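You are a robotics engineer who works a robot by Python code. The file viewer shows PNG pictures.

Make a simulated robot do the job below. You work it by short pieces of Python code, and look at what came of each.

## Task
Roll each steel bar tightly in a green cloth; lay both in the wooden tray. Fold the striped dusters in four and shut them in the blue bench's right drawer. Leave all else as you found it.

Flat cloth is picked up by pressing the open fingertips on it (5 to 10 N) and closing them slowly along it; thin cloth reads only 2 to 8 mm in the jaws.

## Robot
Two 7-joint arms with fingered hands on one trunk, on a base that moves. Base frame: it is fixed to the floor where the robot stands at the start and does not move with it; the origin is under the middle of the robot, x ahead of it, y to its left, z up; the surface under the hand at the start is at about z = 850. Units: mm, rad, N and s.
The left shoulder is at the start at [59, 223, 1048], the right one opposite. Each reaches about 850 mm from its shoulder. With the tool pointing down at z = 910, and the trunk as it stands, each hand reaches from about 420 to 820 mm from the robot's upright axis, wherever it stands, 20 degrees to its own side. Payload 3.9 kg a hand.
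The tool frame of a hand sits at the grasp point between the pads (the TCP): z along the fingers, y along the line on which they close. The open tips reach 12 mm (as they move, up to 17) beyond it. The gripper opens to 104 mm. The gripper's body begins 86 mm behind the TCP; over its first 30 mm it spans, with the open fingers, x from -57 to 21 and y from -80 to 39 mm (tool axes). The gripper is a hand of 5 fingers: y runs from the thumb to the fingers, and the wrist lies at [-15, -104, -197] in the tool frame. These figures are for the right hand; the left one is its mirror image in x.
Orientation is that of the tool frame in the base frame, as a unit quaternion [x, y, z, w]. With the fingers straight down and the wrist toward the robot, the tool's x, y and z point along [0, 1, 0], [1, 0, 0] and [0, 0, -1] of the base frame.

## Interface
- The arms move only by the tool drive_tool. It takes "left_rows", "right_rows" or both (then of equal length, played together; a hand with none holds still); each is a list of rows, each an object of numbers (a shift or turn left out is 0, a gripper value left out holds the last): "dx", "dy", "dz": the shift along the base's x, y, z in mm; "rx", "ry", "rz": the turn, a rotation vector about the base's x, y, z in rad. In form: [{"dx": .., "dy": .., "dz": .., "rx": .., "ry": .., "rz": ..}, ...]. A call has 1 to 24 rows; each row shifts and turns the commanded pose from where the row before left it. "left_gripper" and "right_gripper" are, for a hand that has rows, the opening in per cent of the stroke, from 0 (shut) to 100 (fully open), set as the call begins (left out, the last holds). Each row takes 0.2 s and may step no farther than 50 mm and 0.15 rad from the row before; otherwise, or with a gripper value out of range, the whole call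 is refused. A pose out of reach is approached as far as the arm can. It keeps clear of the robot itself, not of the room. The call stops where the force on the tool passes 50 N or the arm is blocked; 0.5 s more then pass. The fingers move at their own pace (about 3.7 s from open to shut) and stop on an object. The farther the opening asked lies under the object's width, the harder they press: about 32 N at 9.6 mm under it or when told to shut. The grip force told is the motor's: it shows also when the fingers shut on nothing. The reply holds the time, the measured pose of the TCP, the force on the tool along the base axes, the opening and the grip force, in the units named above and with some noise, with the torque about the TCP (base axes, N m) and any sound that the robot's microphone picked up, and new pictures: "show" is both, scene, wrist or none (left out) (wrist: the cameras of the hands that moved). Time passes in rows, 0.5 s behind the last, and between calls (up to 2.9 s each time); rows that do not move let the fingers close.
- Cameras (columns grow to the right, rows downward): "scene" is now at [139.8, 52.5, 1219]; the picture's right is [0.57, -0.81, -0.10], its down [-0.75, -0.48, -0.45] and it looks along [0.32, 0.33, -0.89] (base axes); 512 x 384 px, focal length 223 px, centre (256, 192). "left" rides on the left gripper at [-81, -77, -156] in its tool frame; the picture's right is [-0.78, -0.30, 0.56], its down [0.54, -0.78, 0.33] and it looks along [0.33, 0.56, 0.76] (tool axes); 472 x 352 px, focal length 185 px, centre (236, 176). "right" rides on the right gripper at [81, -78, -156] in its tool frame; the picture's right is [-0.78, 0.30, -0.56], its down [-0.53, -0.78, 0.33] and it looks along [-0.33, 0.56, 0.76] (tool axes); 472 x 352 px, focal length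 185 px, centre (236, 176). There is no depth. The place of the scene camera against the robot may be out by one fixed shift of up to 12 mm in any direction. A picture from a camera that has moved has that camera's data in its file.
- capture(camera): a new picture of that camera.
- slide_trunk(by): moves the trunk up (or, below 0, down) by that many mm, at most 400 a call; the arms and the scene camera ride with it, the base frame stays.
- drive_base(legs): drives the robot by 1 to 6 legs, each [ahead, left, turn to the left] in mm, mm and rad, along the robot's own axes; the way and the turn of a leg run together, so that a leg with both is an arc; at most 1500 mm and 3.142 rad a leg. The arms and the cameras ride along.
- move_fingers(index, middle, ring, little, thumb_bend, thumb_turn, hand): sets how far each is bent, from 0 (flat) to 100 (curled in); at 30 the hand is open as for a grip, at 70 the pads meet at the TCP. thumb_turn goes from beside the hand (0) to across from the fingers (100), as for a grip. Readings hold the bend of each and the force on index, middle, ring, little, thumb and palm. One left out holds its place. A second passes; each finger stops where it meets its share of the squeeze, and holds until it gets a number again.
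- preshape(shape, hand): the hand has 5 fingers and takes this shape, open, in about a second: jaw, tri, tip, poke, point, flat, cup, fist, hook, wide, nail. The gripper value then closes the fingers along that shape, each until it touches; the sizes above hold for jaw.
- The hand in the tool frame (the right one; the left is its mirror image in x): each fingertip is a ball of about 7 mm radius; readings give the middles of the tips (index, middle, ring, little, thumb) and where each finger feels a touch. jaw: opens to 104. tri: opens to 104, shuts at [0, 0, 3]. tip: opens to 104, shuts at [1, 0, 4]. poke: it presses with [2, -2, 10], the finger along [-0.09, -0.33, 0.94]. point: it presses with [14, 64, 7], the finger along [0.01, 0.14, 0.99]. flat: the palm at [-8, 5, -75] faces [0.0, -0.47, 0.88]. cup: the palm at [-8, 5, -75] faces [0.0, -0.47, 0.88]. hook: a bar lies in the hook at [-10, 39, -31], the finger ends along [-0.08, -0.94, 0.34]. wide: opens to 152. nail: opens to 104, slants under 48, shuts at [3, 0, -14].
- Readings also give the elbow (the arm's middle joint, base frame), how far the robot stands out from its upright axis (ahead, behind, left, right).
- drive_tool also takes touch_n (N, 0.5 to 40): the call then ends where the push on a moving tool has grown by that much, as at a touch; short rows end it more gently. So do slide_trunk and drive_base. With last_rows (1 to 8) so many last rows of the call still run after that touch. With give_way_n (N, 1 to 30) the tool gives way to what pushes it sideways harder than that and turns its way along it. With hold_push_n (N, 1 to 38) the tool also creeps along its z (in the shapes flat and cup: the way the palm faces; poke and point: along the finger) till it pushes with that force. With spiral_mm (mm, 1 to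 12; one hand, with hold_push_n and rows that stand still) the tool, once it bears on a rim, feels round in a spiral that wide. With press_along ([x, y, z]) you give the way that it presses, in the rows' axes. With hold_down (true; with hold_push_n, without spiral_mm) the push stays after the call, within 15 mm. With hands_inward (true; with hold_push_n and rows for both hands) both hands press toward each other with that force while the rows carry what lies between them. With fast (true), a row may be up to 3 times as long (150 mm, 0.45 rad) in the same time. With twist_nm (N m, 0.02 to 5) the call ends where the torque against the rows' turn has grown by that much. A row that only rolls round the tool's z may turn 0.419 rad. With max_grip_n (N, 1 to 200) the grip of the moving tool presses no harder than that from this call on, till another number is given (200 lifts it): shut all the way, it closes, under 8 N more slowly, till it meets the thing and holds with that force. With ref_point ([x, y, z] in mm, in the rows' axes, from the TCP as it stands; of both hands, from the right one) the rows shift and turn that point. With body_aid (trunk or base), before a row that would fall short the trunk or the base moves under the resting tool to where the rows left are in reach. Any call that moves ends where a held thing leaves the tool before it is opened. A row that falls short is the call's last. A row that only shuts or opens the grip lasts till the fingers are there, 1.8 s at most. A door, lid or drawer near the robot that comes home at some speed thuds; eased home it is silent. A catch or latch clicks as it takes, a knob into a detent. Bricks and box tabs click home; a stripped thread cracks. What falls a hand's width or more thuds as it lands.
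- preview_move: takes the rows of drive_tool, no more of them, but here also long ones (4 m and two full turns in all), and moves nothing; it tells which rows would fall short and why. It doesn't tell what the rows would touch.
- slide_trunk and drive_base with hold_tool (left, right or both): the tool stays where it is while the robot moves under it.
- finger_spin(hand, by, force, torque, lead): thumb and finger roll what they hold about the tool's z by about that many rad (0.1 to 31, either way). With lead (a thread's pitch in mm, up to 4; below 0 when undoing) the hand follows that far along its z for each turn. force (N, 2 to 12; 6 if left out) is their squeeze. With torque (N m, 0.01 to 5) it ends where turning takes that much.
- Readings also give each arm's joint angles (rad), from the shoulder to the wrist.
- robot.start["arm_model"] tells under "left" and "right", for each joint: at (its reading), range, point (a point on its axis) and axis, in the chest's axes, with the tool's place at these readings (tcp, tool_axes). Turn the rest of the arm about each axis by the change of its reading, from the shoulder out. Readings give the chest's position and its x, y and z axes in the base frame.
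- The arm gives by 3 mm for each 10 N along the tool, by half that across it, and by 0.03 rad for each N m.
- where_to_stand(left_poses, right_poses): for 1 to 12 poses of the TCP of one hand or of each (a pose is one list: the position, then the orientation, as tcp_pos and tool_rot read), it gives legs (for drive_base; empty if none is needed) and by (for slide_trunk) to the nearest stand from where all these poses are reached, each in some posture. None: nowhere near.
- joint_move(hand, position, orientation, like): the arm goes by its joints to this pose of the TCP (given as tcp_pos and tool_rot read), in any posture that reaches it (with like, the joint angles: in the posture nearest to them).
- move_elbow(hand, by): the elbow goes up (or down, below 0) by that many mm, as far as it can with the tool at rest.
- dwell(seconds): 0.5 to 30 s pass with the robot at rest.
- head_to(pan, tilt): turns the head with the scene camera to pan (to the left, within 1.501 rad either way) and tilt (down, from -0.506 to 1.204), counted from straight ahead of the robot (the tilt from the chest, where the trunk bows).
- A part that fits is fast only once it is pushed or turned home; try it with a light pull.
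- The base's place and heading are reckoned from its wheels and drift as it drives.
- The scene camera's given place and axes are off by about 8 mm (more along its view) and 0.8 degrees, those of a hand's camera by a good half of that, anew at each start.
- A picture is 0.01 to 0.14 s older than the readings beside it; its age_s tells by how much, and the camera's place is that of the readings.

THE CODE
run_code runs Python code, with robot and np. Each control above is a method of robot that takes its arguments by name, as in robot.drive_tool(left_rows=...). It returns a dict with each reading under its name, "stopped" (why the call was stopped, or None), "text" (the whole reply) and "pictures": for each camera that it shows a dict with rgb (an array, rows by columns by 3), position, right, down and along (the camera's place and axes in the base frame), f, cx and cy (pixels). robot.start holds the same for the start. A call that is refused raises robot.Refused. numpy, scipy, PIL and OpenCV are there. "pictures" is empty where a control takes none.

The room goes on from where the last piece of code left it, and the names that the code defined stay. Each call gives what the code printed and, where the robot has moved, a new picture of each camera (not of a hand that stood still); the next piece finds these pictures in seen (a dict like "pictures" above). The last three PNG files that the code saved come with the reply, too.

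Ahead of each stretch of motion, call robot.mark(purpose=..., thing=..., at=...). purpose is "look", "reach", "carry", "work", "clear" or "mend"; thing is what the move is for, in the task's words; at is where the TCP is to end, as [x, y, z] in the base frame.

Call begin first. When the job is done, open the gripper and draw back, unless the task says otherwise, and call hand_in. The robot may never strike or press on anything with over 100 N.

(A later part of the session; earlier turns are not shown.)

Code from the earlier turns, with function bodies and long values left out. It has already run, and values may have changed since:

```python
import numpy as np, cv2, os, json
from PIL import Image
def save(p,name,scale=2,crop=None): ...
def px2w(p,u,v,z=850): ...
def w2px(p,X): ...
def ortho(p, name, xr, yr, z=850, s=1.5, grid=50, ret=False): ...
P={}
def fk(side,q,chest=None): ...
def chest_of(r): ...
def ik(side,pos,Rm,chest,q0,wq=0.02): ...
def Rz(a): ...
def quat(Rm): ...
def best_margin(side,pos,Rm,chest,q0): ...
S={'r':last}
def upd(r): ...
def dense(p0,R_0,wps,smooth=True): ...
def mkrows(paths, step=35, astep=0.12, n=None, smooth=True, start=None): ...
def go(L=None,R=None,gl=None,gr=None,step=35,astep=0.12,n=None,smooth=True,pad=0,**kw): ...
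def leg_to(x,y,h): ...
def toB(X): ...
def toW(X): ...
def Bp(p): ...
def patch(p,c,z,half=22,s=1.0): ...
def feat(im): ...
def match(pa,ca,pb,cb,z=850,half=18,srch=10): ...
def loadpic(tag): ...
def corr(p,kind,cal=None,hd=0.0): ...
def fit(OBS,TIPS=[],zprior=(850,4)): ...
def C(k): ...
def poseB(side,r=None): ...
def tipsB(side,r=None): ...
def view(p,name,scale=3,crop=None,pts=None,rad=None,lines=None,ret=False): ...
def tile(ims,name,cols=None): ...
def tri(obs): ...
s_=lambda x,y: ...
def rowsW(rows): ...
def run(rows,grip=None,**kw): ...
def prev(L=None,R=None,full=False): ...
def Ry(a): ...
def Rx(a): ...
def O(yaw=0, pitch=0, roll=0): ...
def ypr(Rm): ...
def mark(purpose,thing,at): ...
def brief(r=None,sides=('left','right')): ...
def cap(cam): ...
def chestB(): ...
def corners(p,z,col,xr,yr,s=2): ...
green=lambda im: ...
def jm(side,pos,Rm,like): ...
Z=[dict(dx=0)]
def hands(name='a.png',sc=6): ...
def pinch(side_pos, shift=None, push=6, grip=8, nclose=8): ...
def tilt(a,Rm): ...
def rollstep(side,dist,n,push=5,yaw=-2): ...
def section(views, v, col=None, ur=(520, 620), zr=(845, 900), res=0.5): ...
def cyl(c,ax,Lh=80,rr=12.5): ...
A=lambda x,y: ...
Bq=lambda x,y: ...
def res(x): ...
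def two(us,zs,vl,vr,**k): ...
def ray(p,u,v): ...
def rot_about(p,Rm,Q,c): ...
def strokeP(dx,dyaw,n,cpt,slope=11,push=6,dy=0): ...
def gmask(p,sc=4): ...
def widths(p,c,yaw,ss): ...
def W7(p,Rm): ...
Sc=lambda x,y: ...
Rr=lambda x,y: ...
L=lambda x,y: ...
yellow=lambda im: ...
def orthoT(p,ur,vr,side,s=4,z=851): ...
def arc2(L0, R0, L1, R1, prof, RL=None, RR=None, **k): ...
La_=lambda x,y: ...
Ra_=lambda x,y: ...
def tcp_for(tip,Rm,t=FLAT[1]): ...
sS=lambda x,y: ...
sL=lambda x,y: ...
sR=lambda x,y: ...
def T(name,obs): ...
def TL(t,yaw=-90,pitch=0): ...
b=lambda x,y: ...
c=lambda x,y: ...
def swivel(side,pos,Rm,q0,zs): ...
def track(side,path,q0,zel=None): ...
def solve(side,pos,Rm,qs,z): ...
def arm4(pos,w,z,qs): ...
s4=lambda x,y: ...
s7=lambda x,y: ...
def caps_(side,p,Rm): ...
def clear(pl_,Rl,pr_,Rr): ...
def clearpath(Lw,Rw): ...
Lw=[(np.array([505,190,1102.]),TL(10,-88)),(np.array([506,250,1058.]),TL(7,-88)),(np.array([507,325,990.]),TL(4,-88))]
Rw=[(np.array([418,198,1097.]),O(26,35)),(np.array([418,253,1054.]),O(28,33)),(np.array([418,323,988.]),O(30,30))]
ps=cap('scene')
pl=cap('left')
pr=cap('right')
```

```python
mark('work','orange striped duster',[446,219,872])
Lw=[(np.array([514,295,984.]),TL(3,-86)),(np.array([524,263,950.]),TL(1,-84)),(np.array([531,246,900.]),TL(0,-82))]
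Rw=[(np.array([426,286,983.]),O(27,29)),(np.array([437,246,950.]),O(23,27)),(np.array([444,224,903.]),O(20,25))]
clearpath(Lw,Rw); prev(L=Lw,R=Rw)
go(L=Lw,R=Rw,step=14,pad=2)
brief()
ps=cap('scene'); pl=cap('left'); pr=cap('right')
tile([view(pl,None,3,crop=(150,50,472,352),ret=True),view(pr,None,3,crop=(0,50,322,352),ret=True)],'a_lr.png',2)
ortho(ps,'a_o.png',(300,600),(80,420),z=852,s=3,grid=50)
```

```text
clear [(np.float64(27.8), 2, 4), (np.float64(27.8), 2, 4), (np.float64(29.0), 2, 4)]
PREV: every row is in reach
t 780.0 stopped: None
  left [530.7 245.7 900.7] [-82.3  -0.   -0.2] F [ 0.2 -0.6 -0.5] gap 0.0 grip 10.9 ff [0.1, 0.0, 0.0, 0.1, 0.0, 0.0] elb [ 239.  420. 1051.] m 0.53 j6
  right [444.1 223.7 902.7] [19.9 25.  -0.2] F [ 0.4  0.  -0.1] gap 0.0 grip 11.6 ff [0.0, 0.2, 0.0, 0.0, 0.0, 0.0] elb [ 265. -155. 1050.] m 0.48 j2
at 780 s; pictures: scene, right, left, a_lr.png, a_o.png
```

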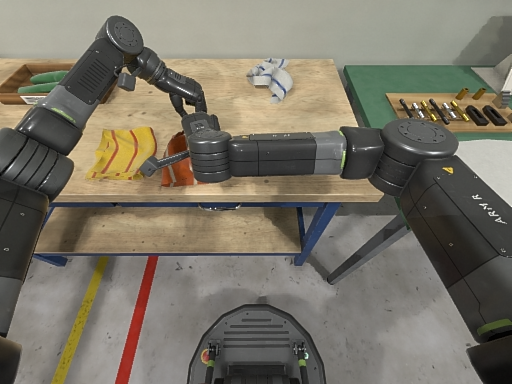

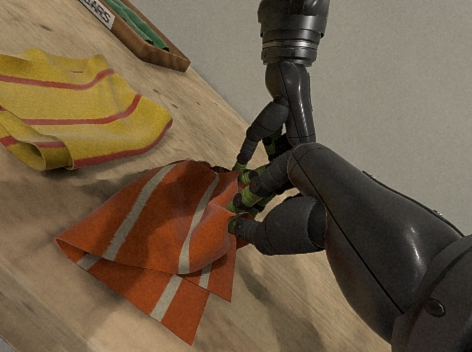

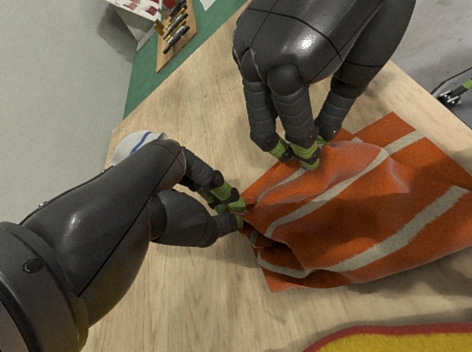

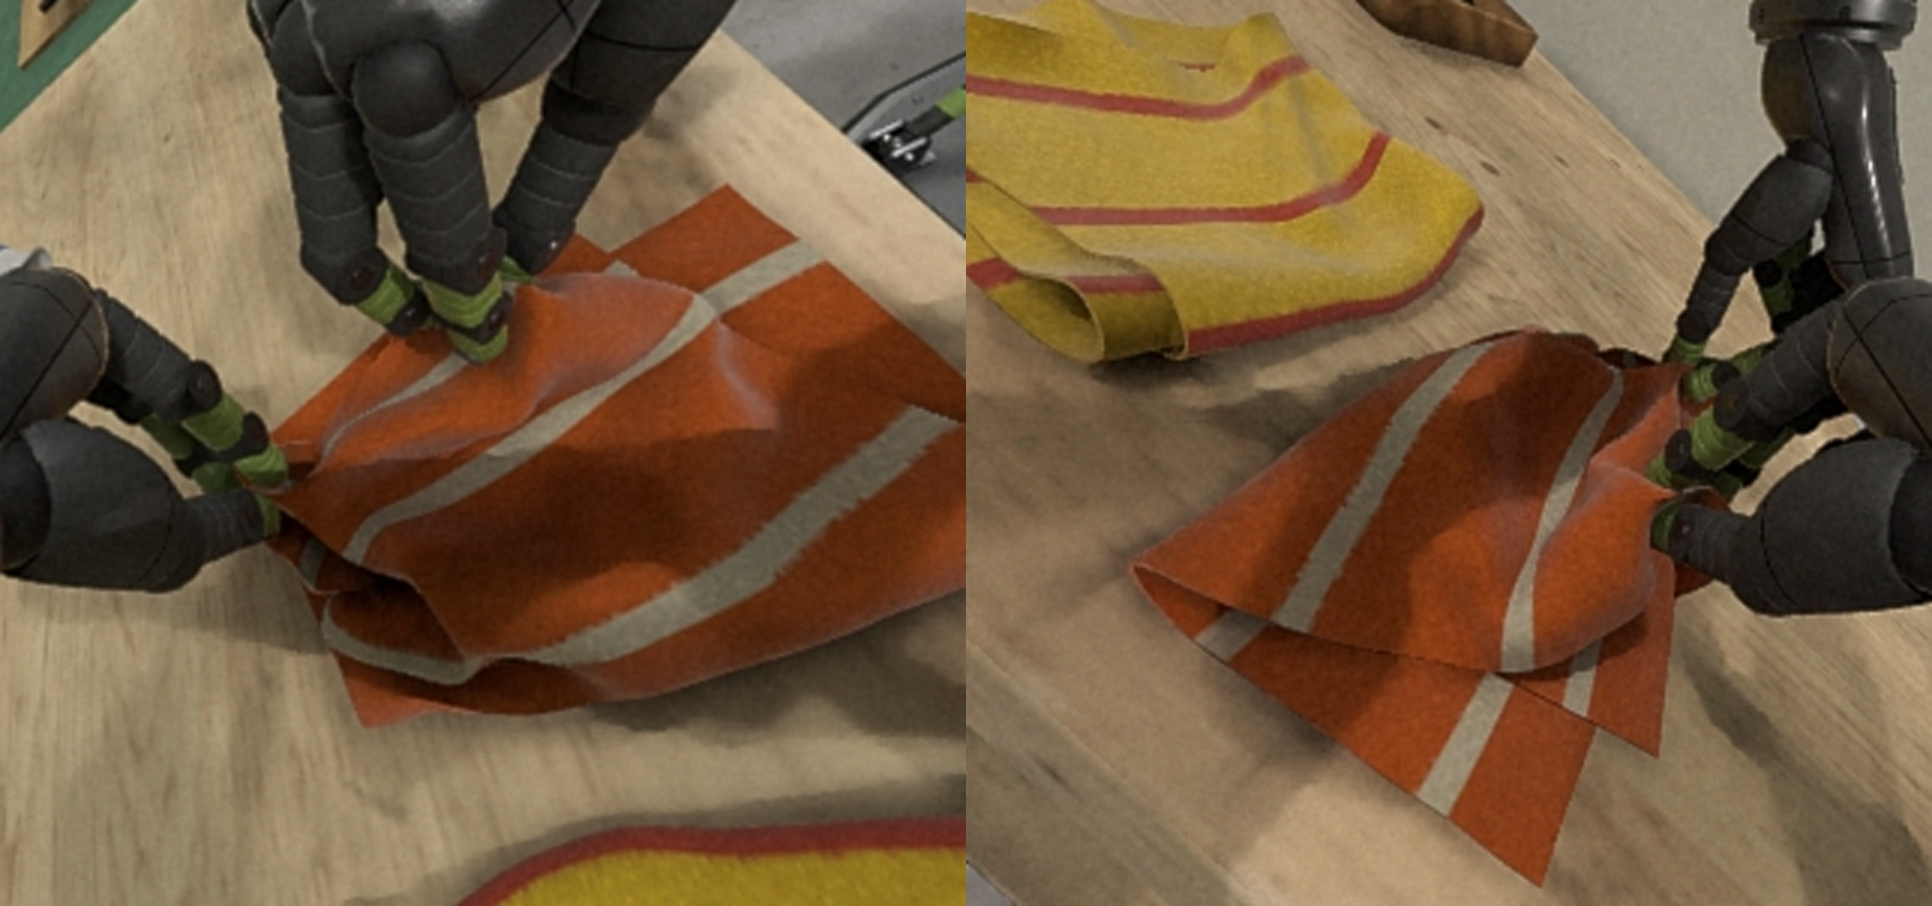

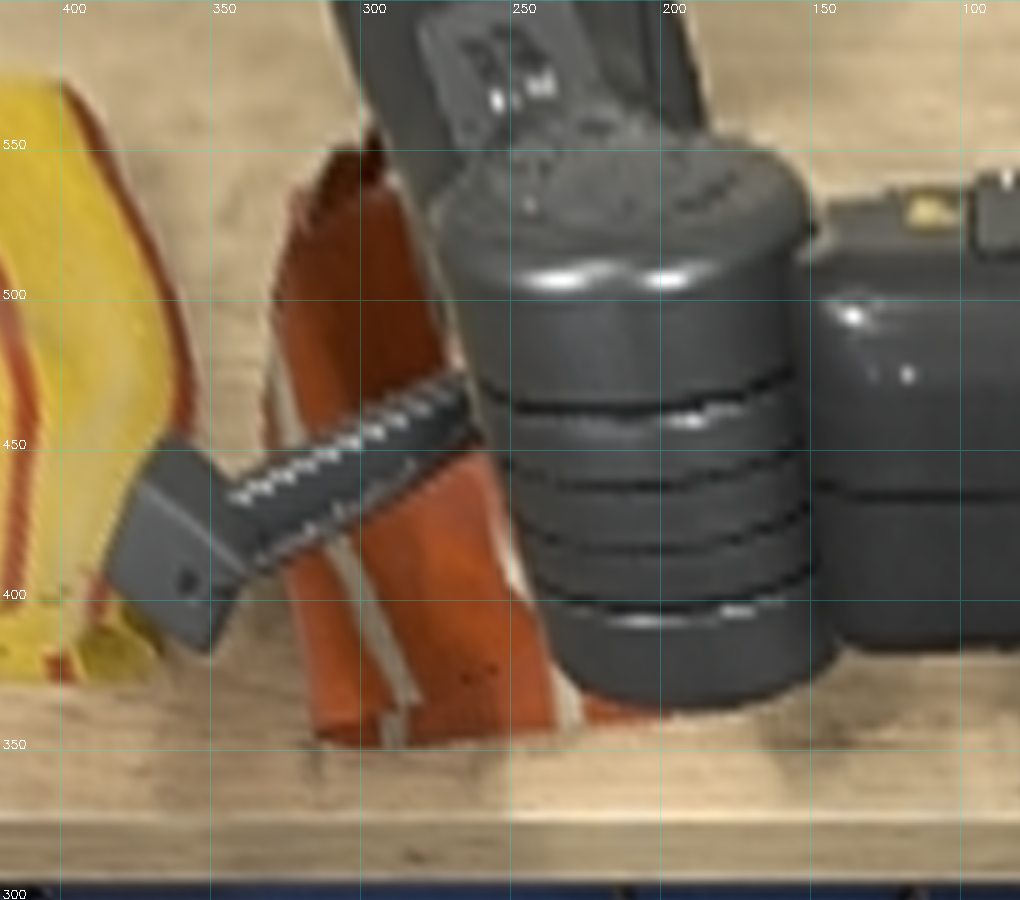

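```python
mark('mend','orange striped duster',[425,362,952])
Lw=[(np.array([526,262,955.]),TL(1,-84)),(np.array([516,312,988.]),TL(3,-84)),(np.array([512,352,975.]),TL(3,-84)),(np.array([510,378,950.]),TL(3,-84))]
Rw=[(np.array([438,245,955.]),O(23,27)),(np.array([428,300,987.]),O(28,29)),(np.array([423,342,973.]),O(31,29)),(np.array([421,368,948.]),O(33,29))]
clearpath(Lw,Rw); prev(L=Lw,R=Rw)
go(L=Lw,R=Rw,step=17,pad=2)
brief()
ps=cap('scene'); pl=cap('left'); pr=cap('right')
tile([view(pl,None,3,crop=(150,50,472,352),ret=True),view(pr,None,3,crop=(0,50,322,352),ret=True)],'a_lr.png',2)
ortho(ps,'a_o.png',(300,600),(80,420),z=852,s=3,grid=50)
```

```text
clear [(np.float64(29.4), 2, 4), (np.float64(28.1), 2, 4), (np.float64(28.1), 2, 4), (np.float64(28.9), 2, 4)]
PREV: every row is in reach
t 783.1 stopped: None
  left [510.1 378.4 949.7] [-83.8   0.4   3.1] F [-0.1 -0.6 -0.2] gap 0.0 grip 10.8 ff [0.1, 0.0, 0.2, 0.0, 0.1, 0.0] elb [ 207.  487. 1074.] m 0.37 j6
  right [420.6 368.  948.3] [33.  28.8  0. ] F [ 1.  -0.1  0.2] gap 0.0 grip 10.3 ff [0.0, 0.1, 0.0, 0.0, 0.1, 0.0] elb [ 254.  -51. 1074.] m 0.16 j2
at 783 s; pictures: scene, right, left, a_lr.png, a_o.png
```

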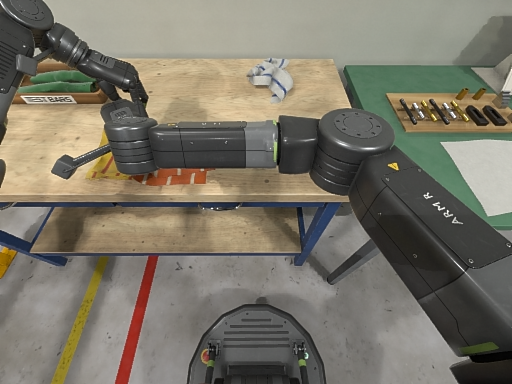

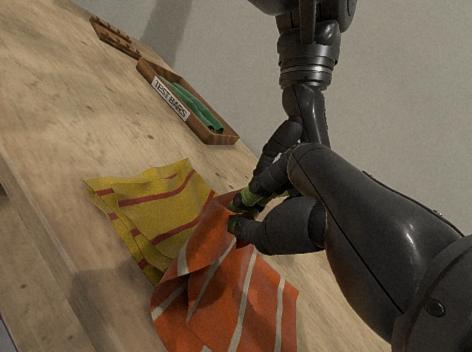

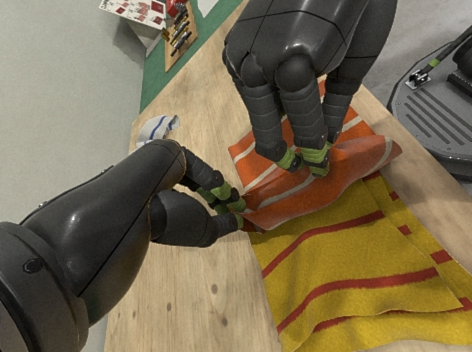

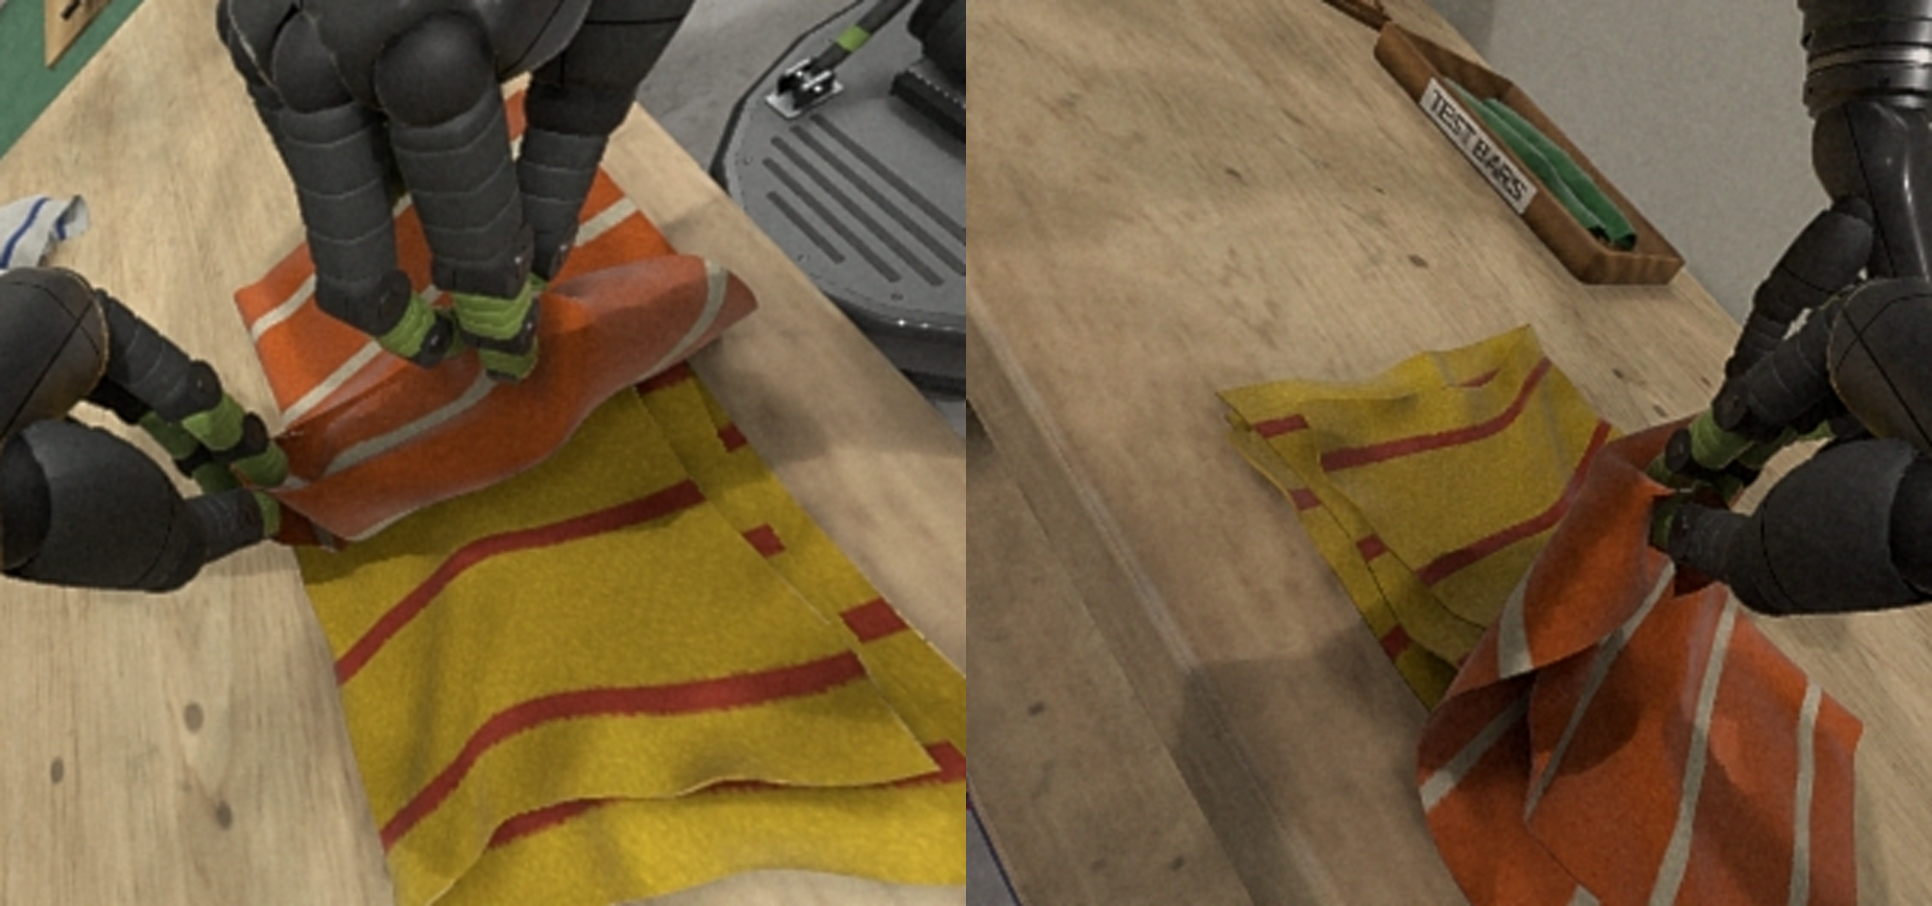

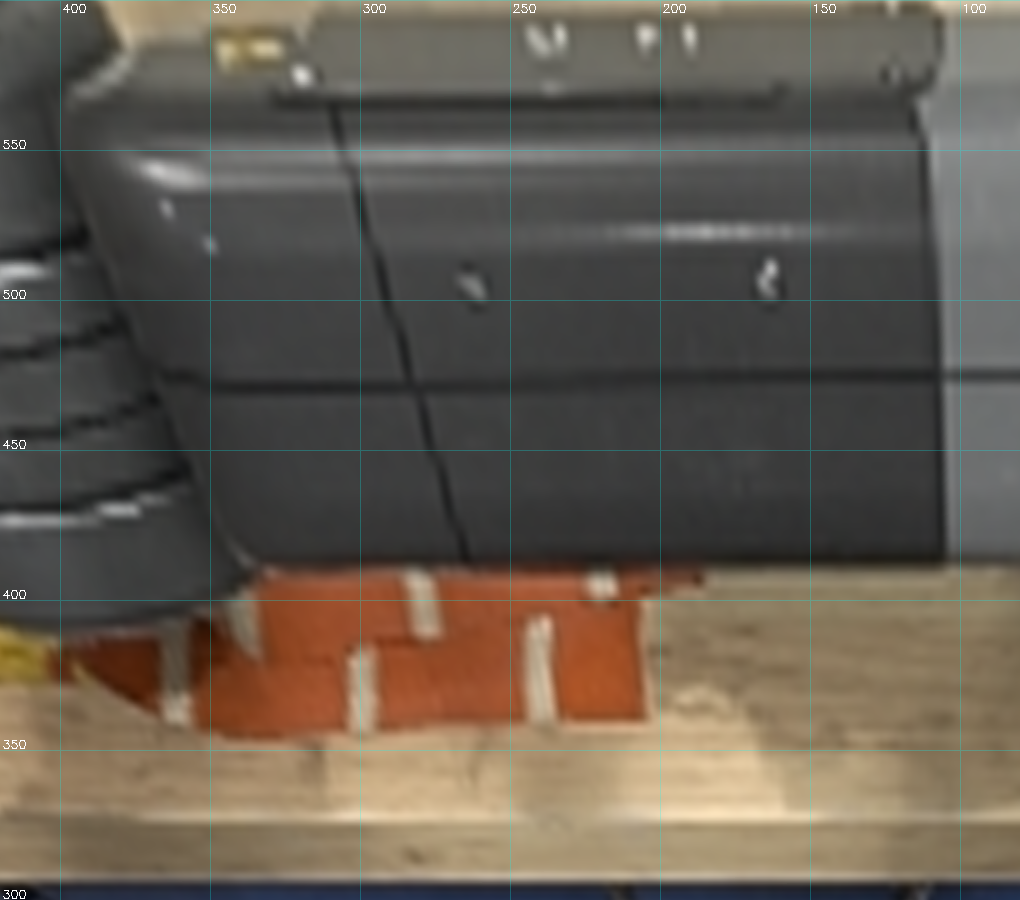

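```python
print(px2w(pl,150+235/3,50+295/3,855).round())
mark('work','orange striped duster',[440,226,872])
Lw=[(np.array([512,338,955.]),TL(2,-84)),(np.array([519,295,942.]),TL(1,-84)),(np.array([526,262,915.]),TL(0,-83)),(np.array([529,249,890.]),TL(0,-82))]
Rw=[(np.array([423,326,954.]),O(30,29)),(np.array([430,279,942.]),O(25,27)),(np.array([437,242,916.]),O(21,26)),(np.array([440,227,893.]),O(19,25))]
clearpath(Lw,Rw); prev(L=Lw,R=Rw)
go(L=Lw,R=Rw,step=13,pad=2)
brief()
ps=cap('scene'); pl=cap('left'); pr=cap('right')
tile([view(pl,None,3,crop=(150,50,472,352),ret=True),view(pr,None,3,crop=(0,50,322,352),ret=True)],'a_lr.png',2)
tile([orthoT(p,(330,600),(160,400),['left','right'],s=2.7,z=854) for p in (ps,pl,pr)],'a_o.png',3)
```

```text
[553. 211. 855.]
clear [(np.float64(29.0), 2, 4), (np.float64(30.6), 2, 4), (np.float64(30.7), 2, 4), (np.float64(30.7), 2, 4)]
PREV: every row is in reach
t 786.1 stopped: None
  left [528.3 249.  889.9] [-82.   -0.   -0.1] F [ 0.2 -0.5 -0.4] gap 0.0 grip 10.7 ff [0.1, 0.0, 0.1, 0.1, 0.0, 0.0] elb [ 235.  426. 1044.] m 0.55 j6
  right [440.  227.4 894. ] [19.  25.1  0.2] F [0.3 0.2 0.1] gap 0.0 grip 11.0 ff [0.1, 0.0, 0.0, 0.1, 0.0, 0.1] elb [ 263. -149. 1042.] m 0.47 j2
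at 786 s; pictures: scene, right, left, a_lr.png, a_o.png
```

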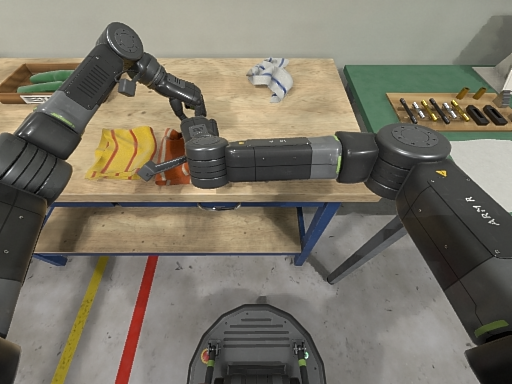

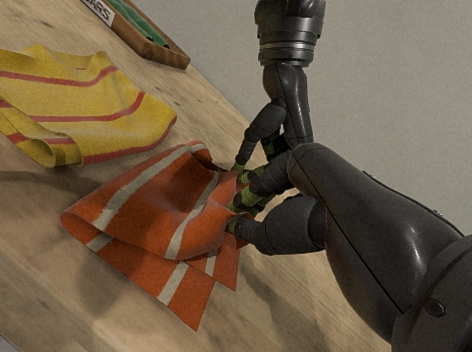

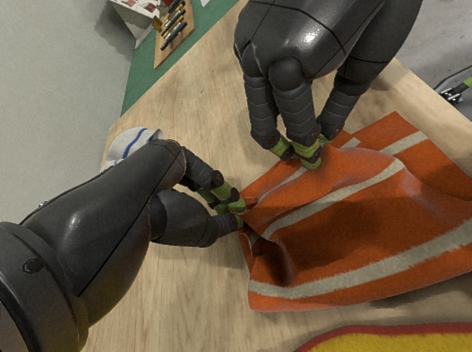

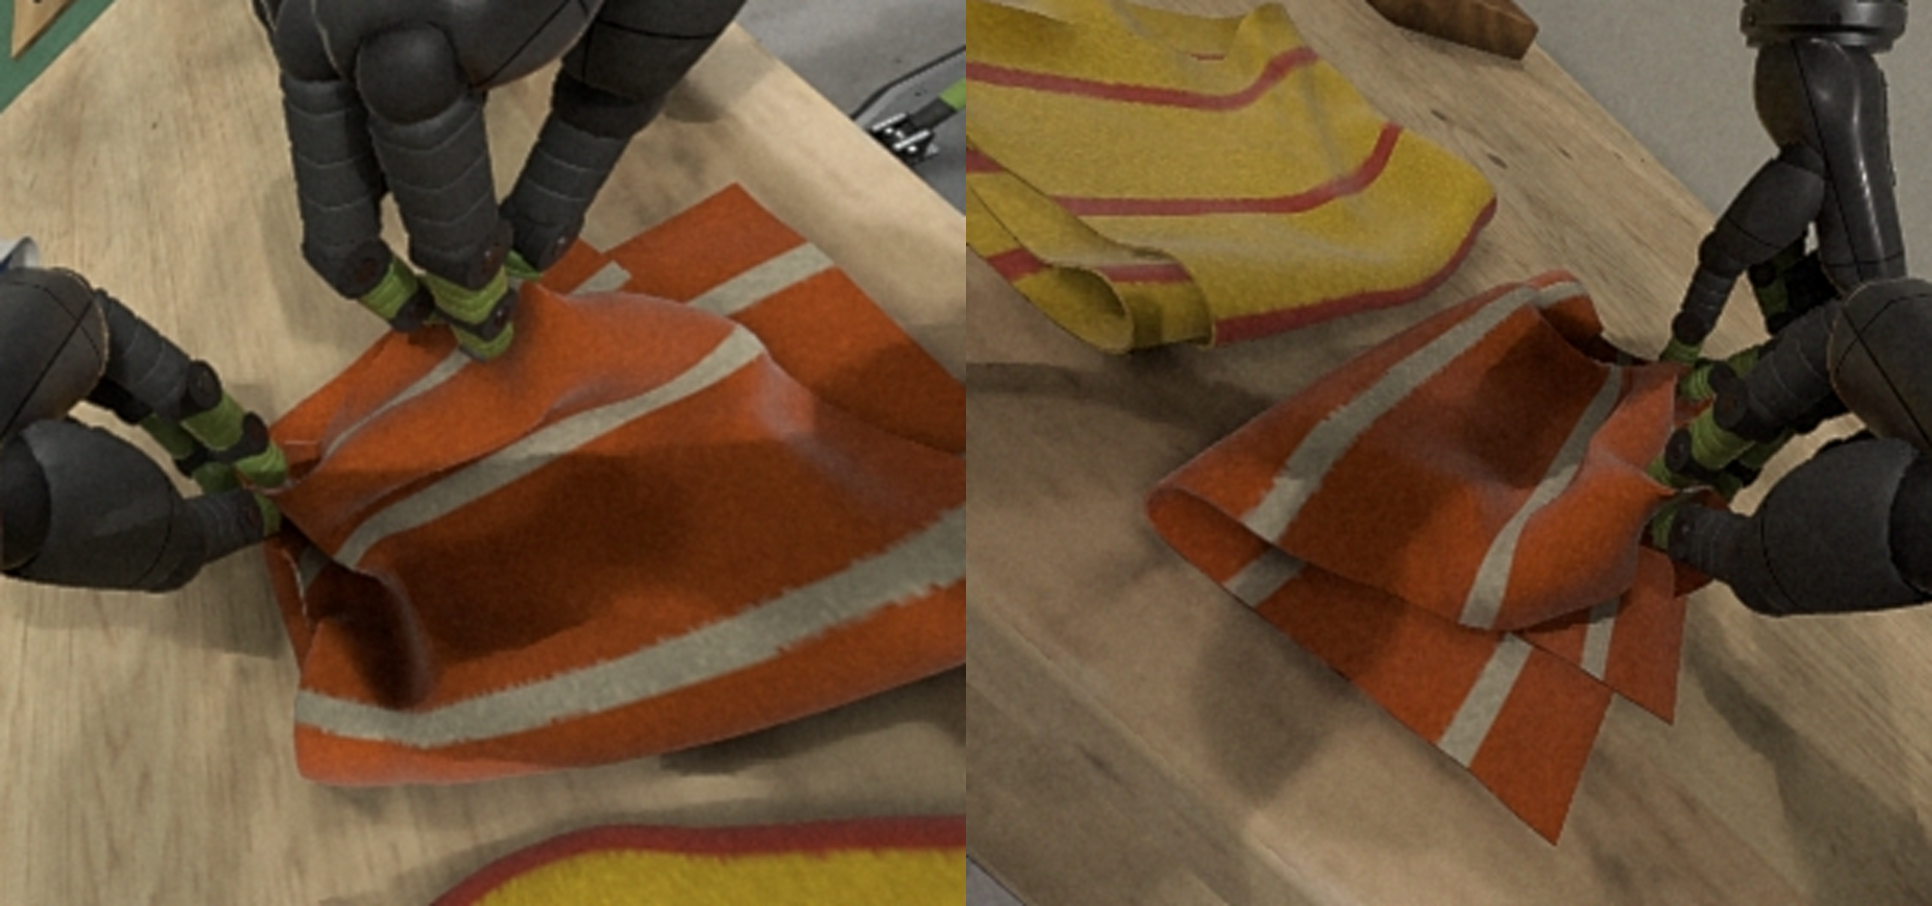

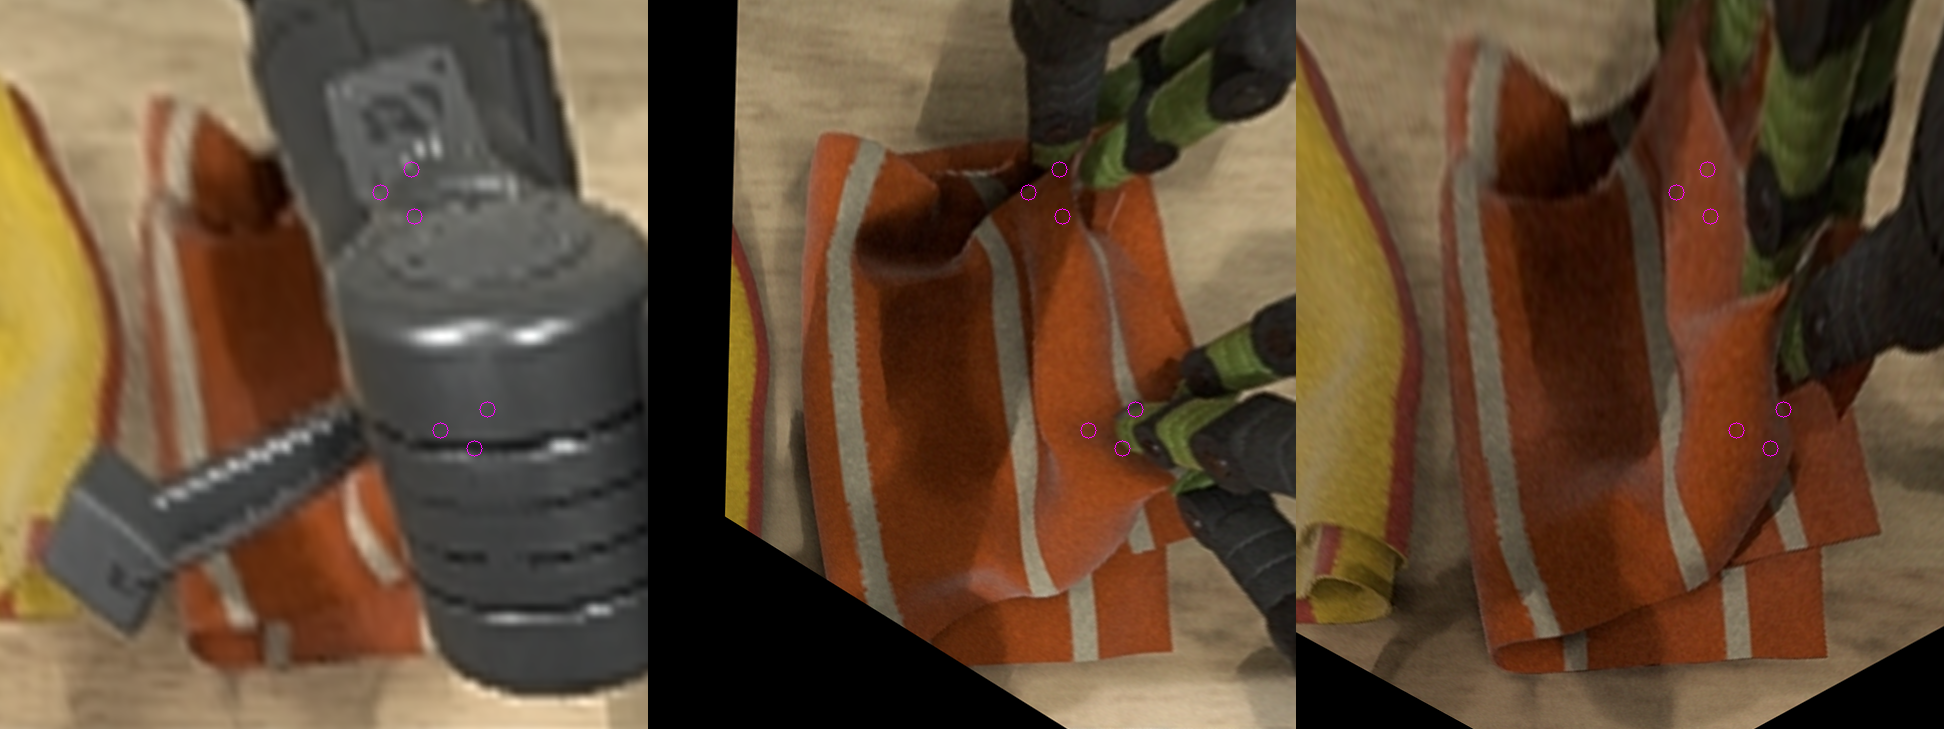

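```python
Lw=[(np.array([527,243,871.]),TL(0,-82))]
Rw=[(np.array([433,220,874.]),O(15,18))]
clearpath(Lw,Rw); prev(L=Lw,R=Rw)
go(L=Lw,R=Rw,step=8,pad=1)
brief()
mark('clear','orange striped duster',[425,215,930])
run({'left':Z*2,'right':[dict(dx=-3),dict(dx=-3)]},{'left':22,'right':22})
run({'left':Z*3,'right':[dict(dx=-3),dict(dx=-3),dict(dx=0)]})
pL,RL=poseB('left',S['r']); pR,RR=poseB('right',S['r'])
Lw=[(pL+[2,0,25],None),(pL+[10,8,65],None)]; Rw=[(pR+[0,0,25],None),(pR+[-10,-5,65],None)]
go(L=Lw,R=Rw,step=15,pad=1)
brief()
ps=cap('scene'); pl=cap('left'); pr=cap('right')
tile([view(pl,None,3,crop=(150,50,472,352),ret=True),view(pr,None,3,crop=(0,50,322,352),ret=True)],'a_lr.png',2)
tile([orthoT(p,(330,600),(160,400),[],s=2.7,z=854) for p in (ps,pl,pr)],'a_o.png',3)
```

```text
clear [(np.float64(28.6), 2, 4)]
PREV: every row is in reach
t 787.1 stopped: None
  left [526.8 242.9 871.7] [-81.9  -0.   -0.2] F [-1.3 -0.5  1. ] gap 0.0 grip 11.0 ff [0.0, 0.0, 0.0, 0.1, 0.1, 0.0] elb [ 234.  422. 1035.] m 0.58 j6
  right [433.1 220.6 874.8] [15.1 18.2 -0. ] F [1.5 0.9 3.5] gap 0.0 grip 10.8 ff [0.0, 0.0, 0.0, 0.0, 0.0, 0.1] elb [ 263. -140. 1042.] m 0.44 j2
t 790.6 stopped: None
  left [537.7 251.  935.8] [-82.    0.1  -0.1] F [ 0.5 -0.2 -0.8] gap 23.1 grip 0.0 ff [0.0, 0.1, 0.0, 0.0, 0.1, 0.0] elb [ 245.  414. 1072.] m 0.47 j6
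  right [411.2 214.9 938.3] [15.3 18.  -0.2] F [-0.2  0.1  0. ] gap 24.1 grip 0.0 ff [0.0, 0.0, 0.1, 0.0, 0.1, 0.0] elb [ 268. -145. 1072.] m 0.45 j2
at 791 s; pictures: scene, right, left, a_lr.png, a_o.png
```

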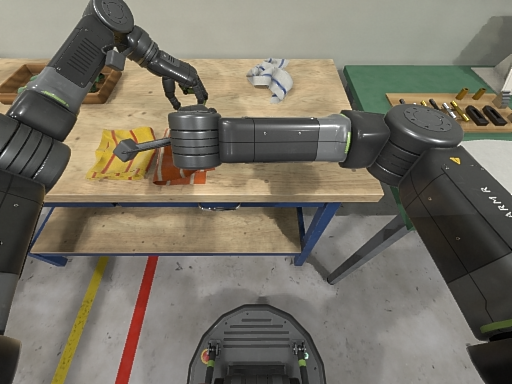

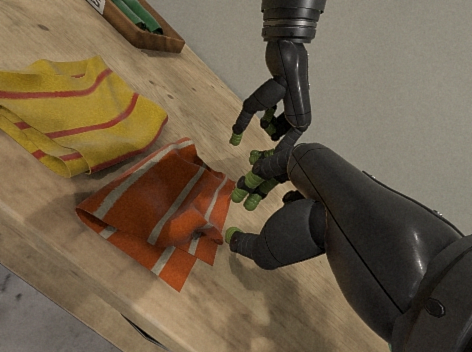

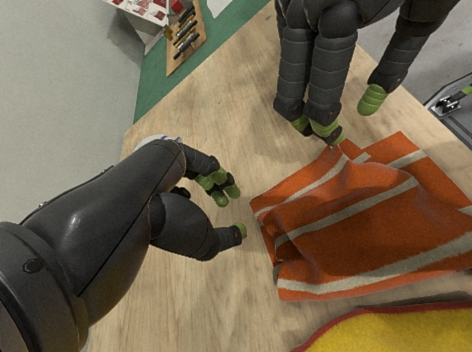

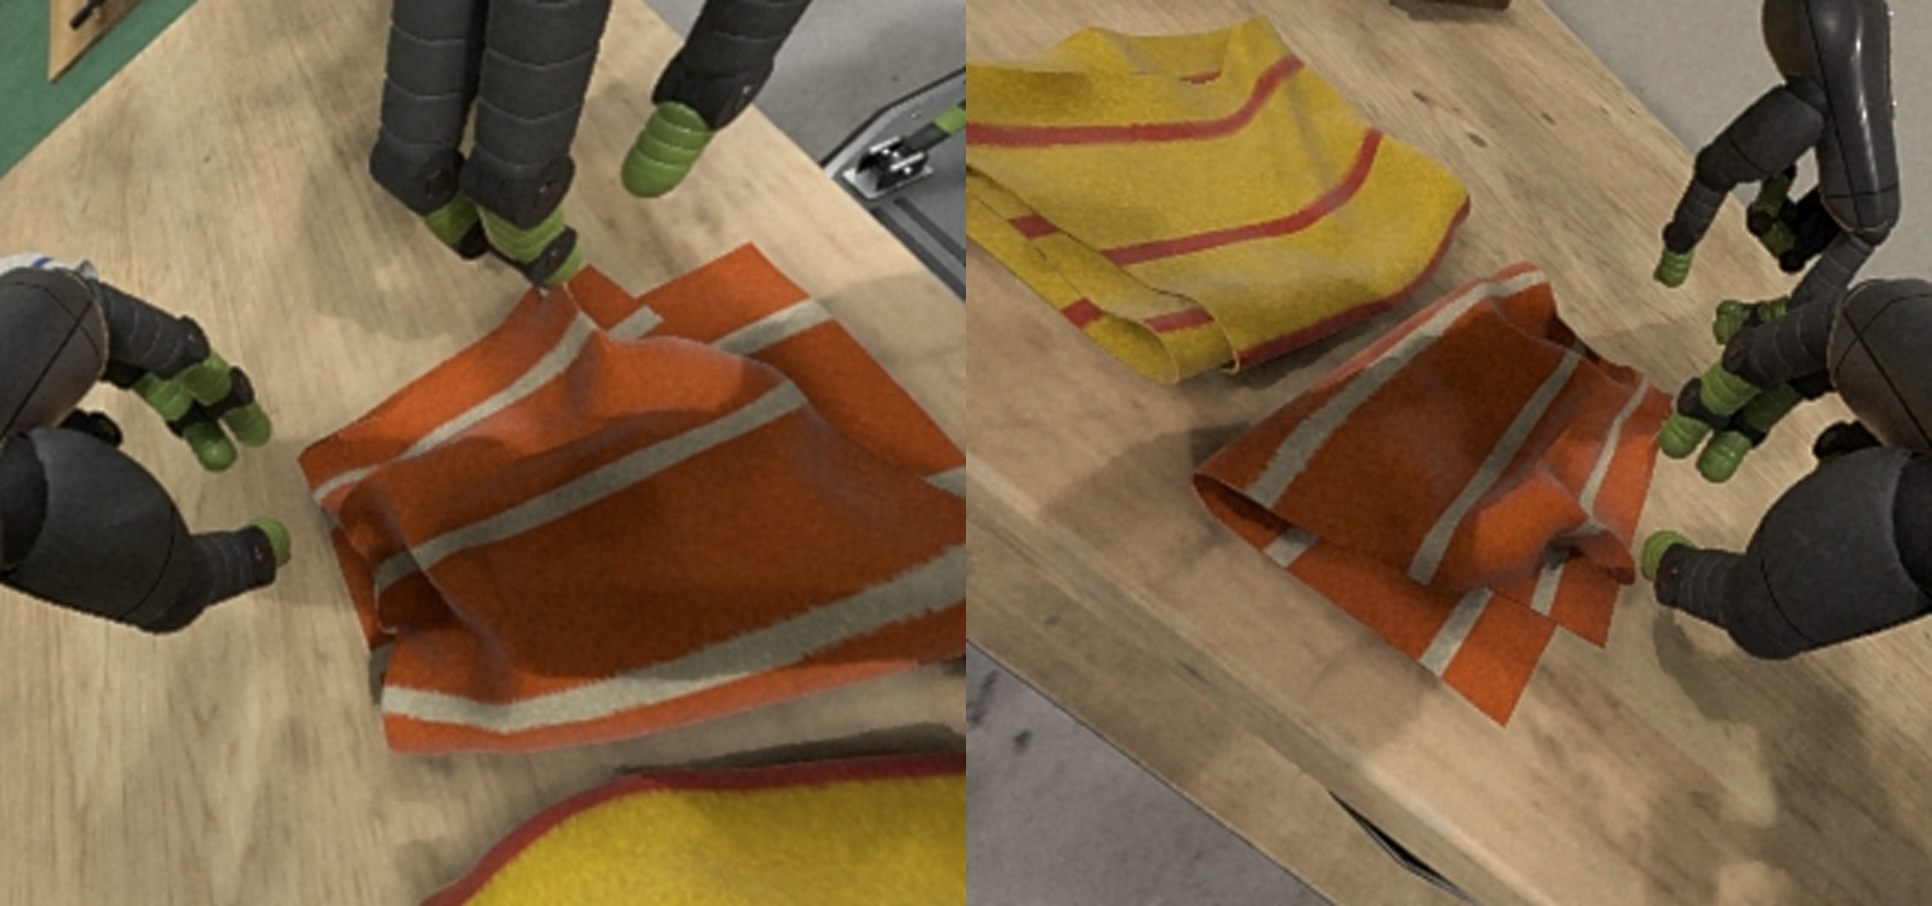

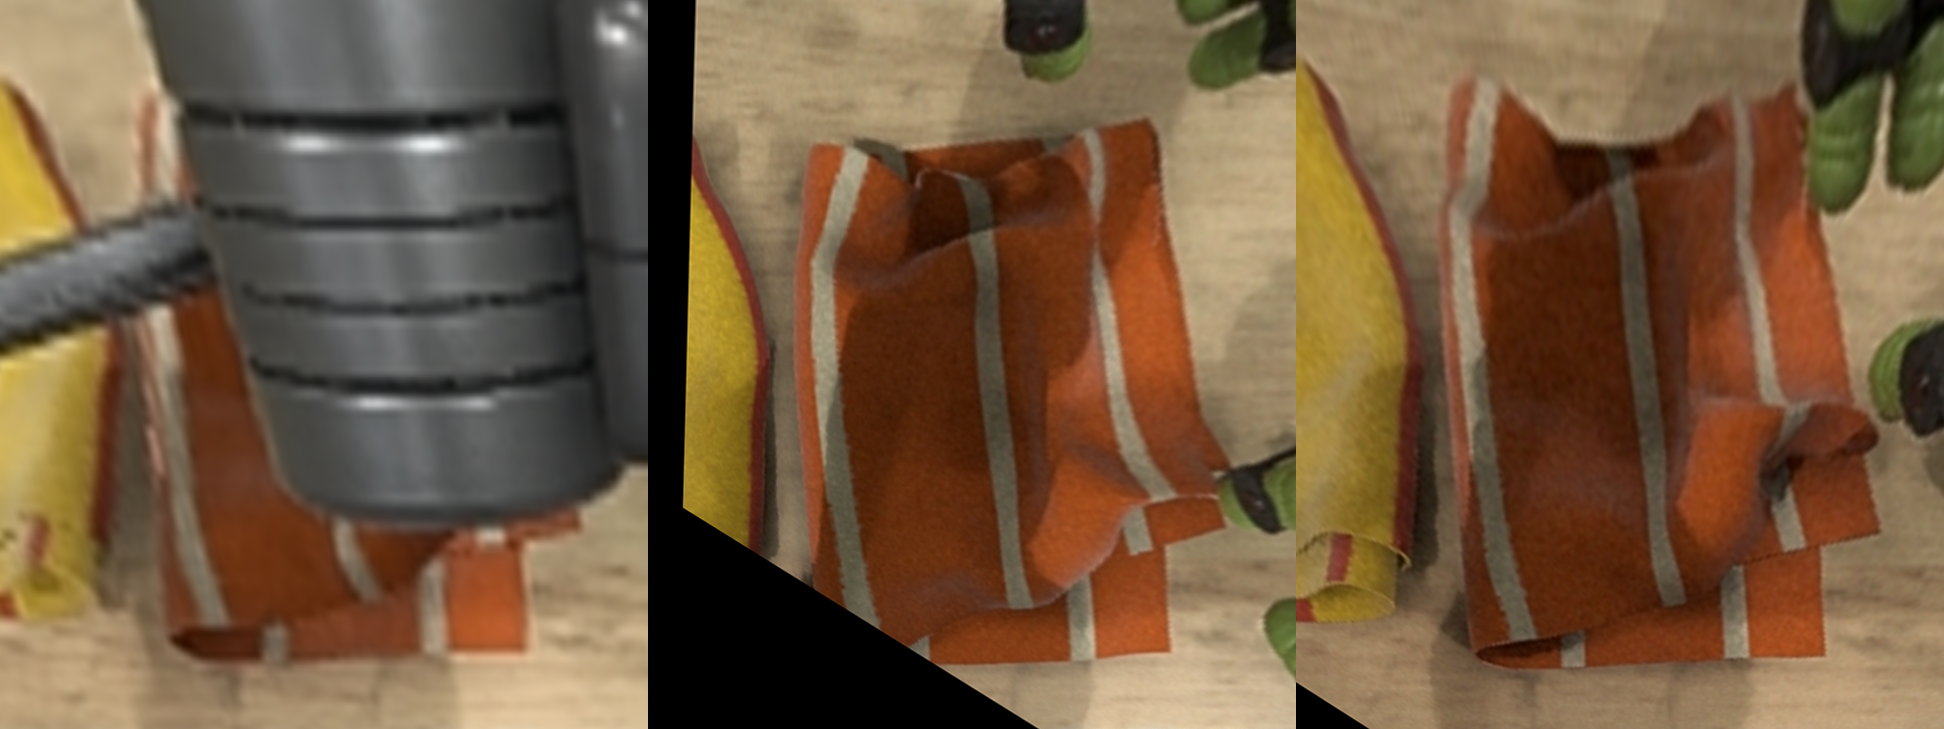

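```python
P['or_l']=pl; P['or_r']=pr; P['or_s']=ps
tile([view(pr,None,10,crop=(140,190,240,290),ret=True),view(pl,None,10,crop=(300,110,400,210),ret=True)],'b1.png',2)
print(pl['position'].round(),pr['position'].round())
```

```text
[ 442.  318. 1090.] [ 274.  265. 1061.]
at 791 s; pictures: b1.png
```

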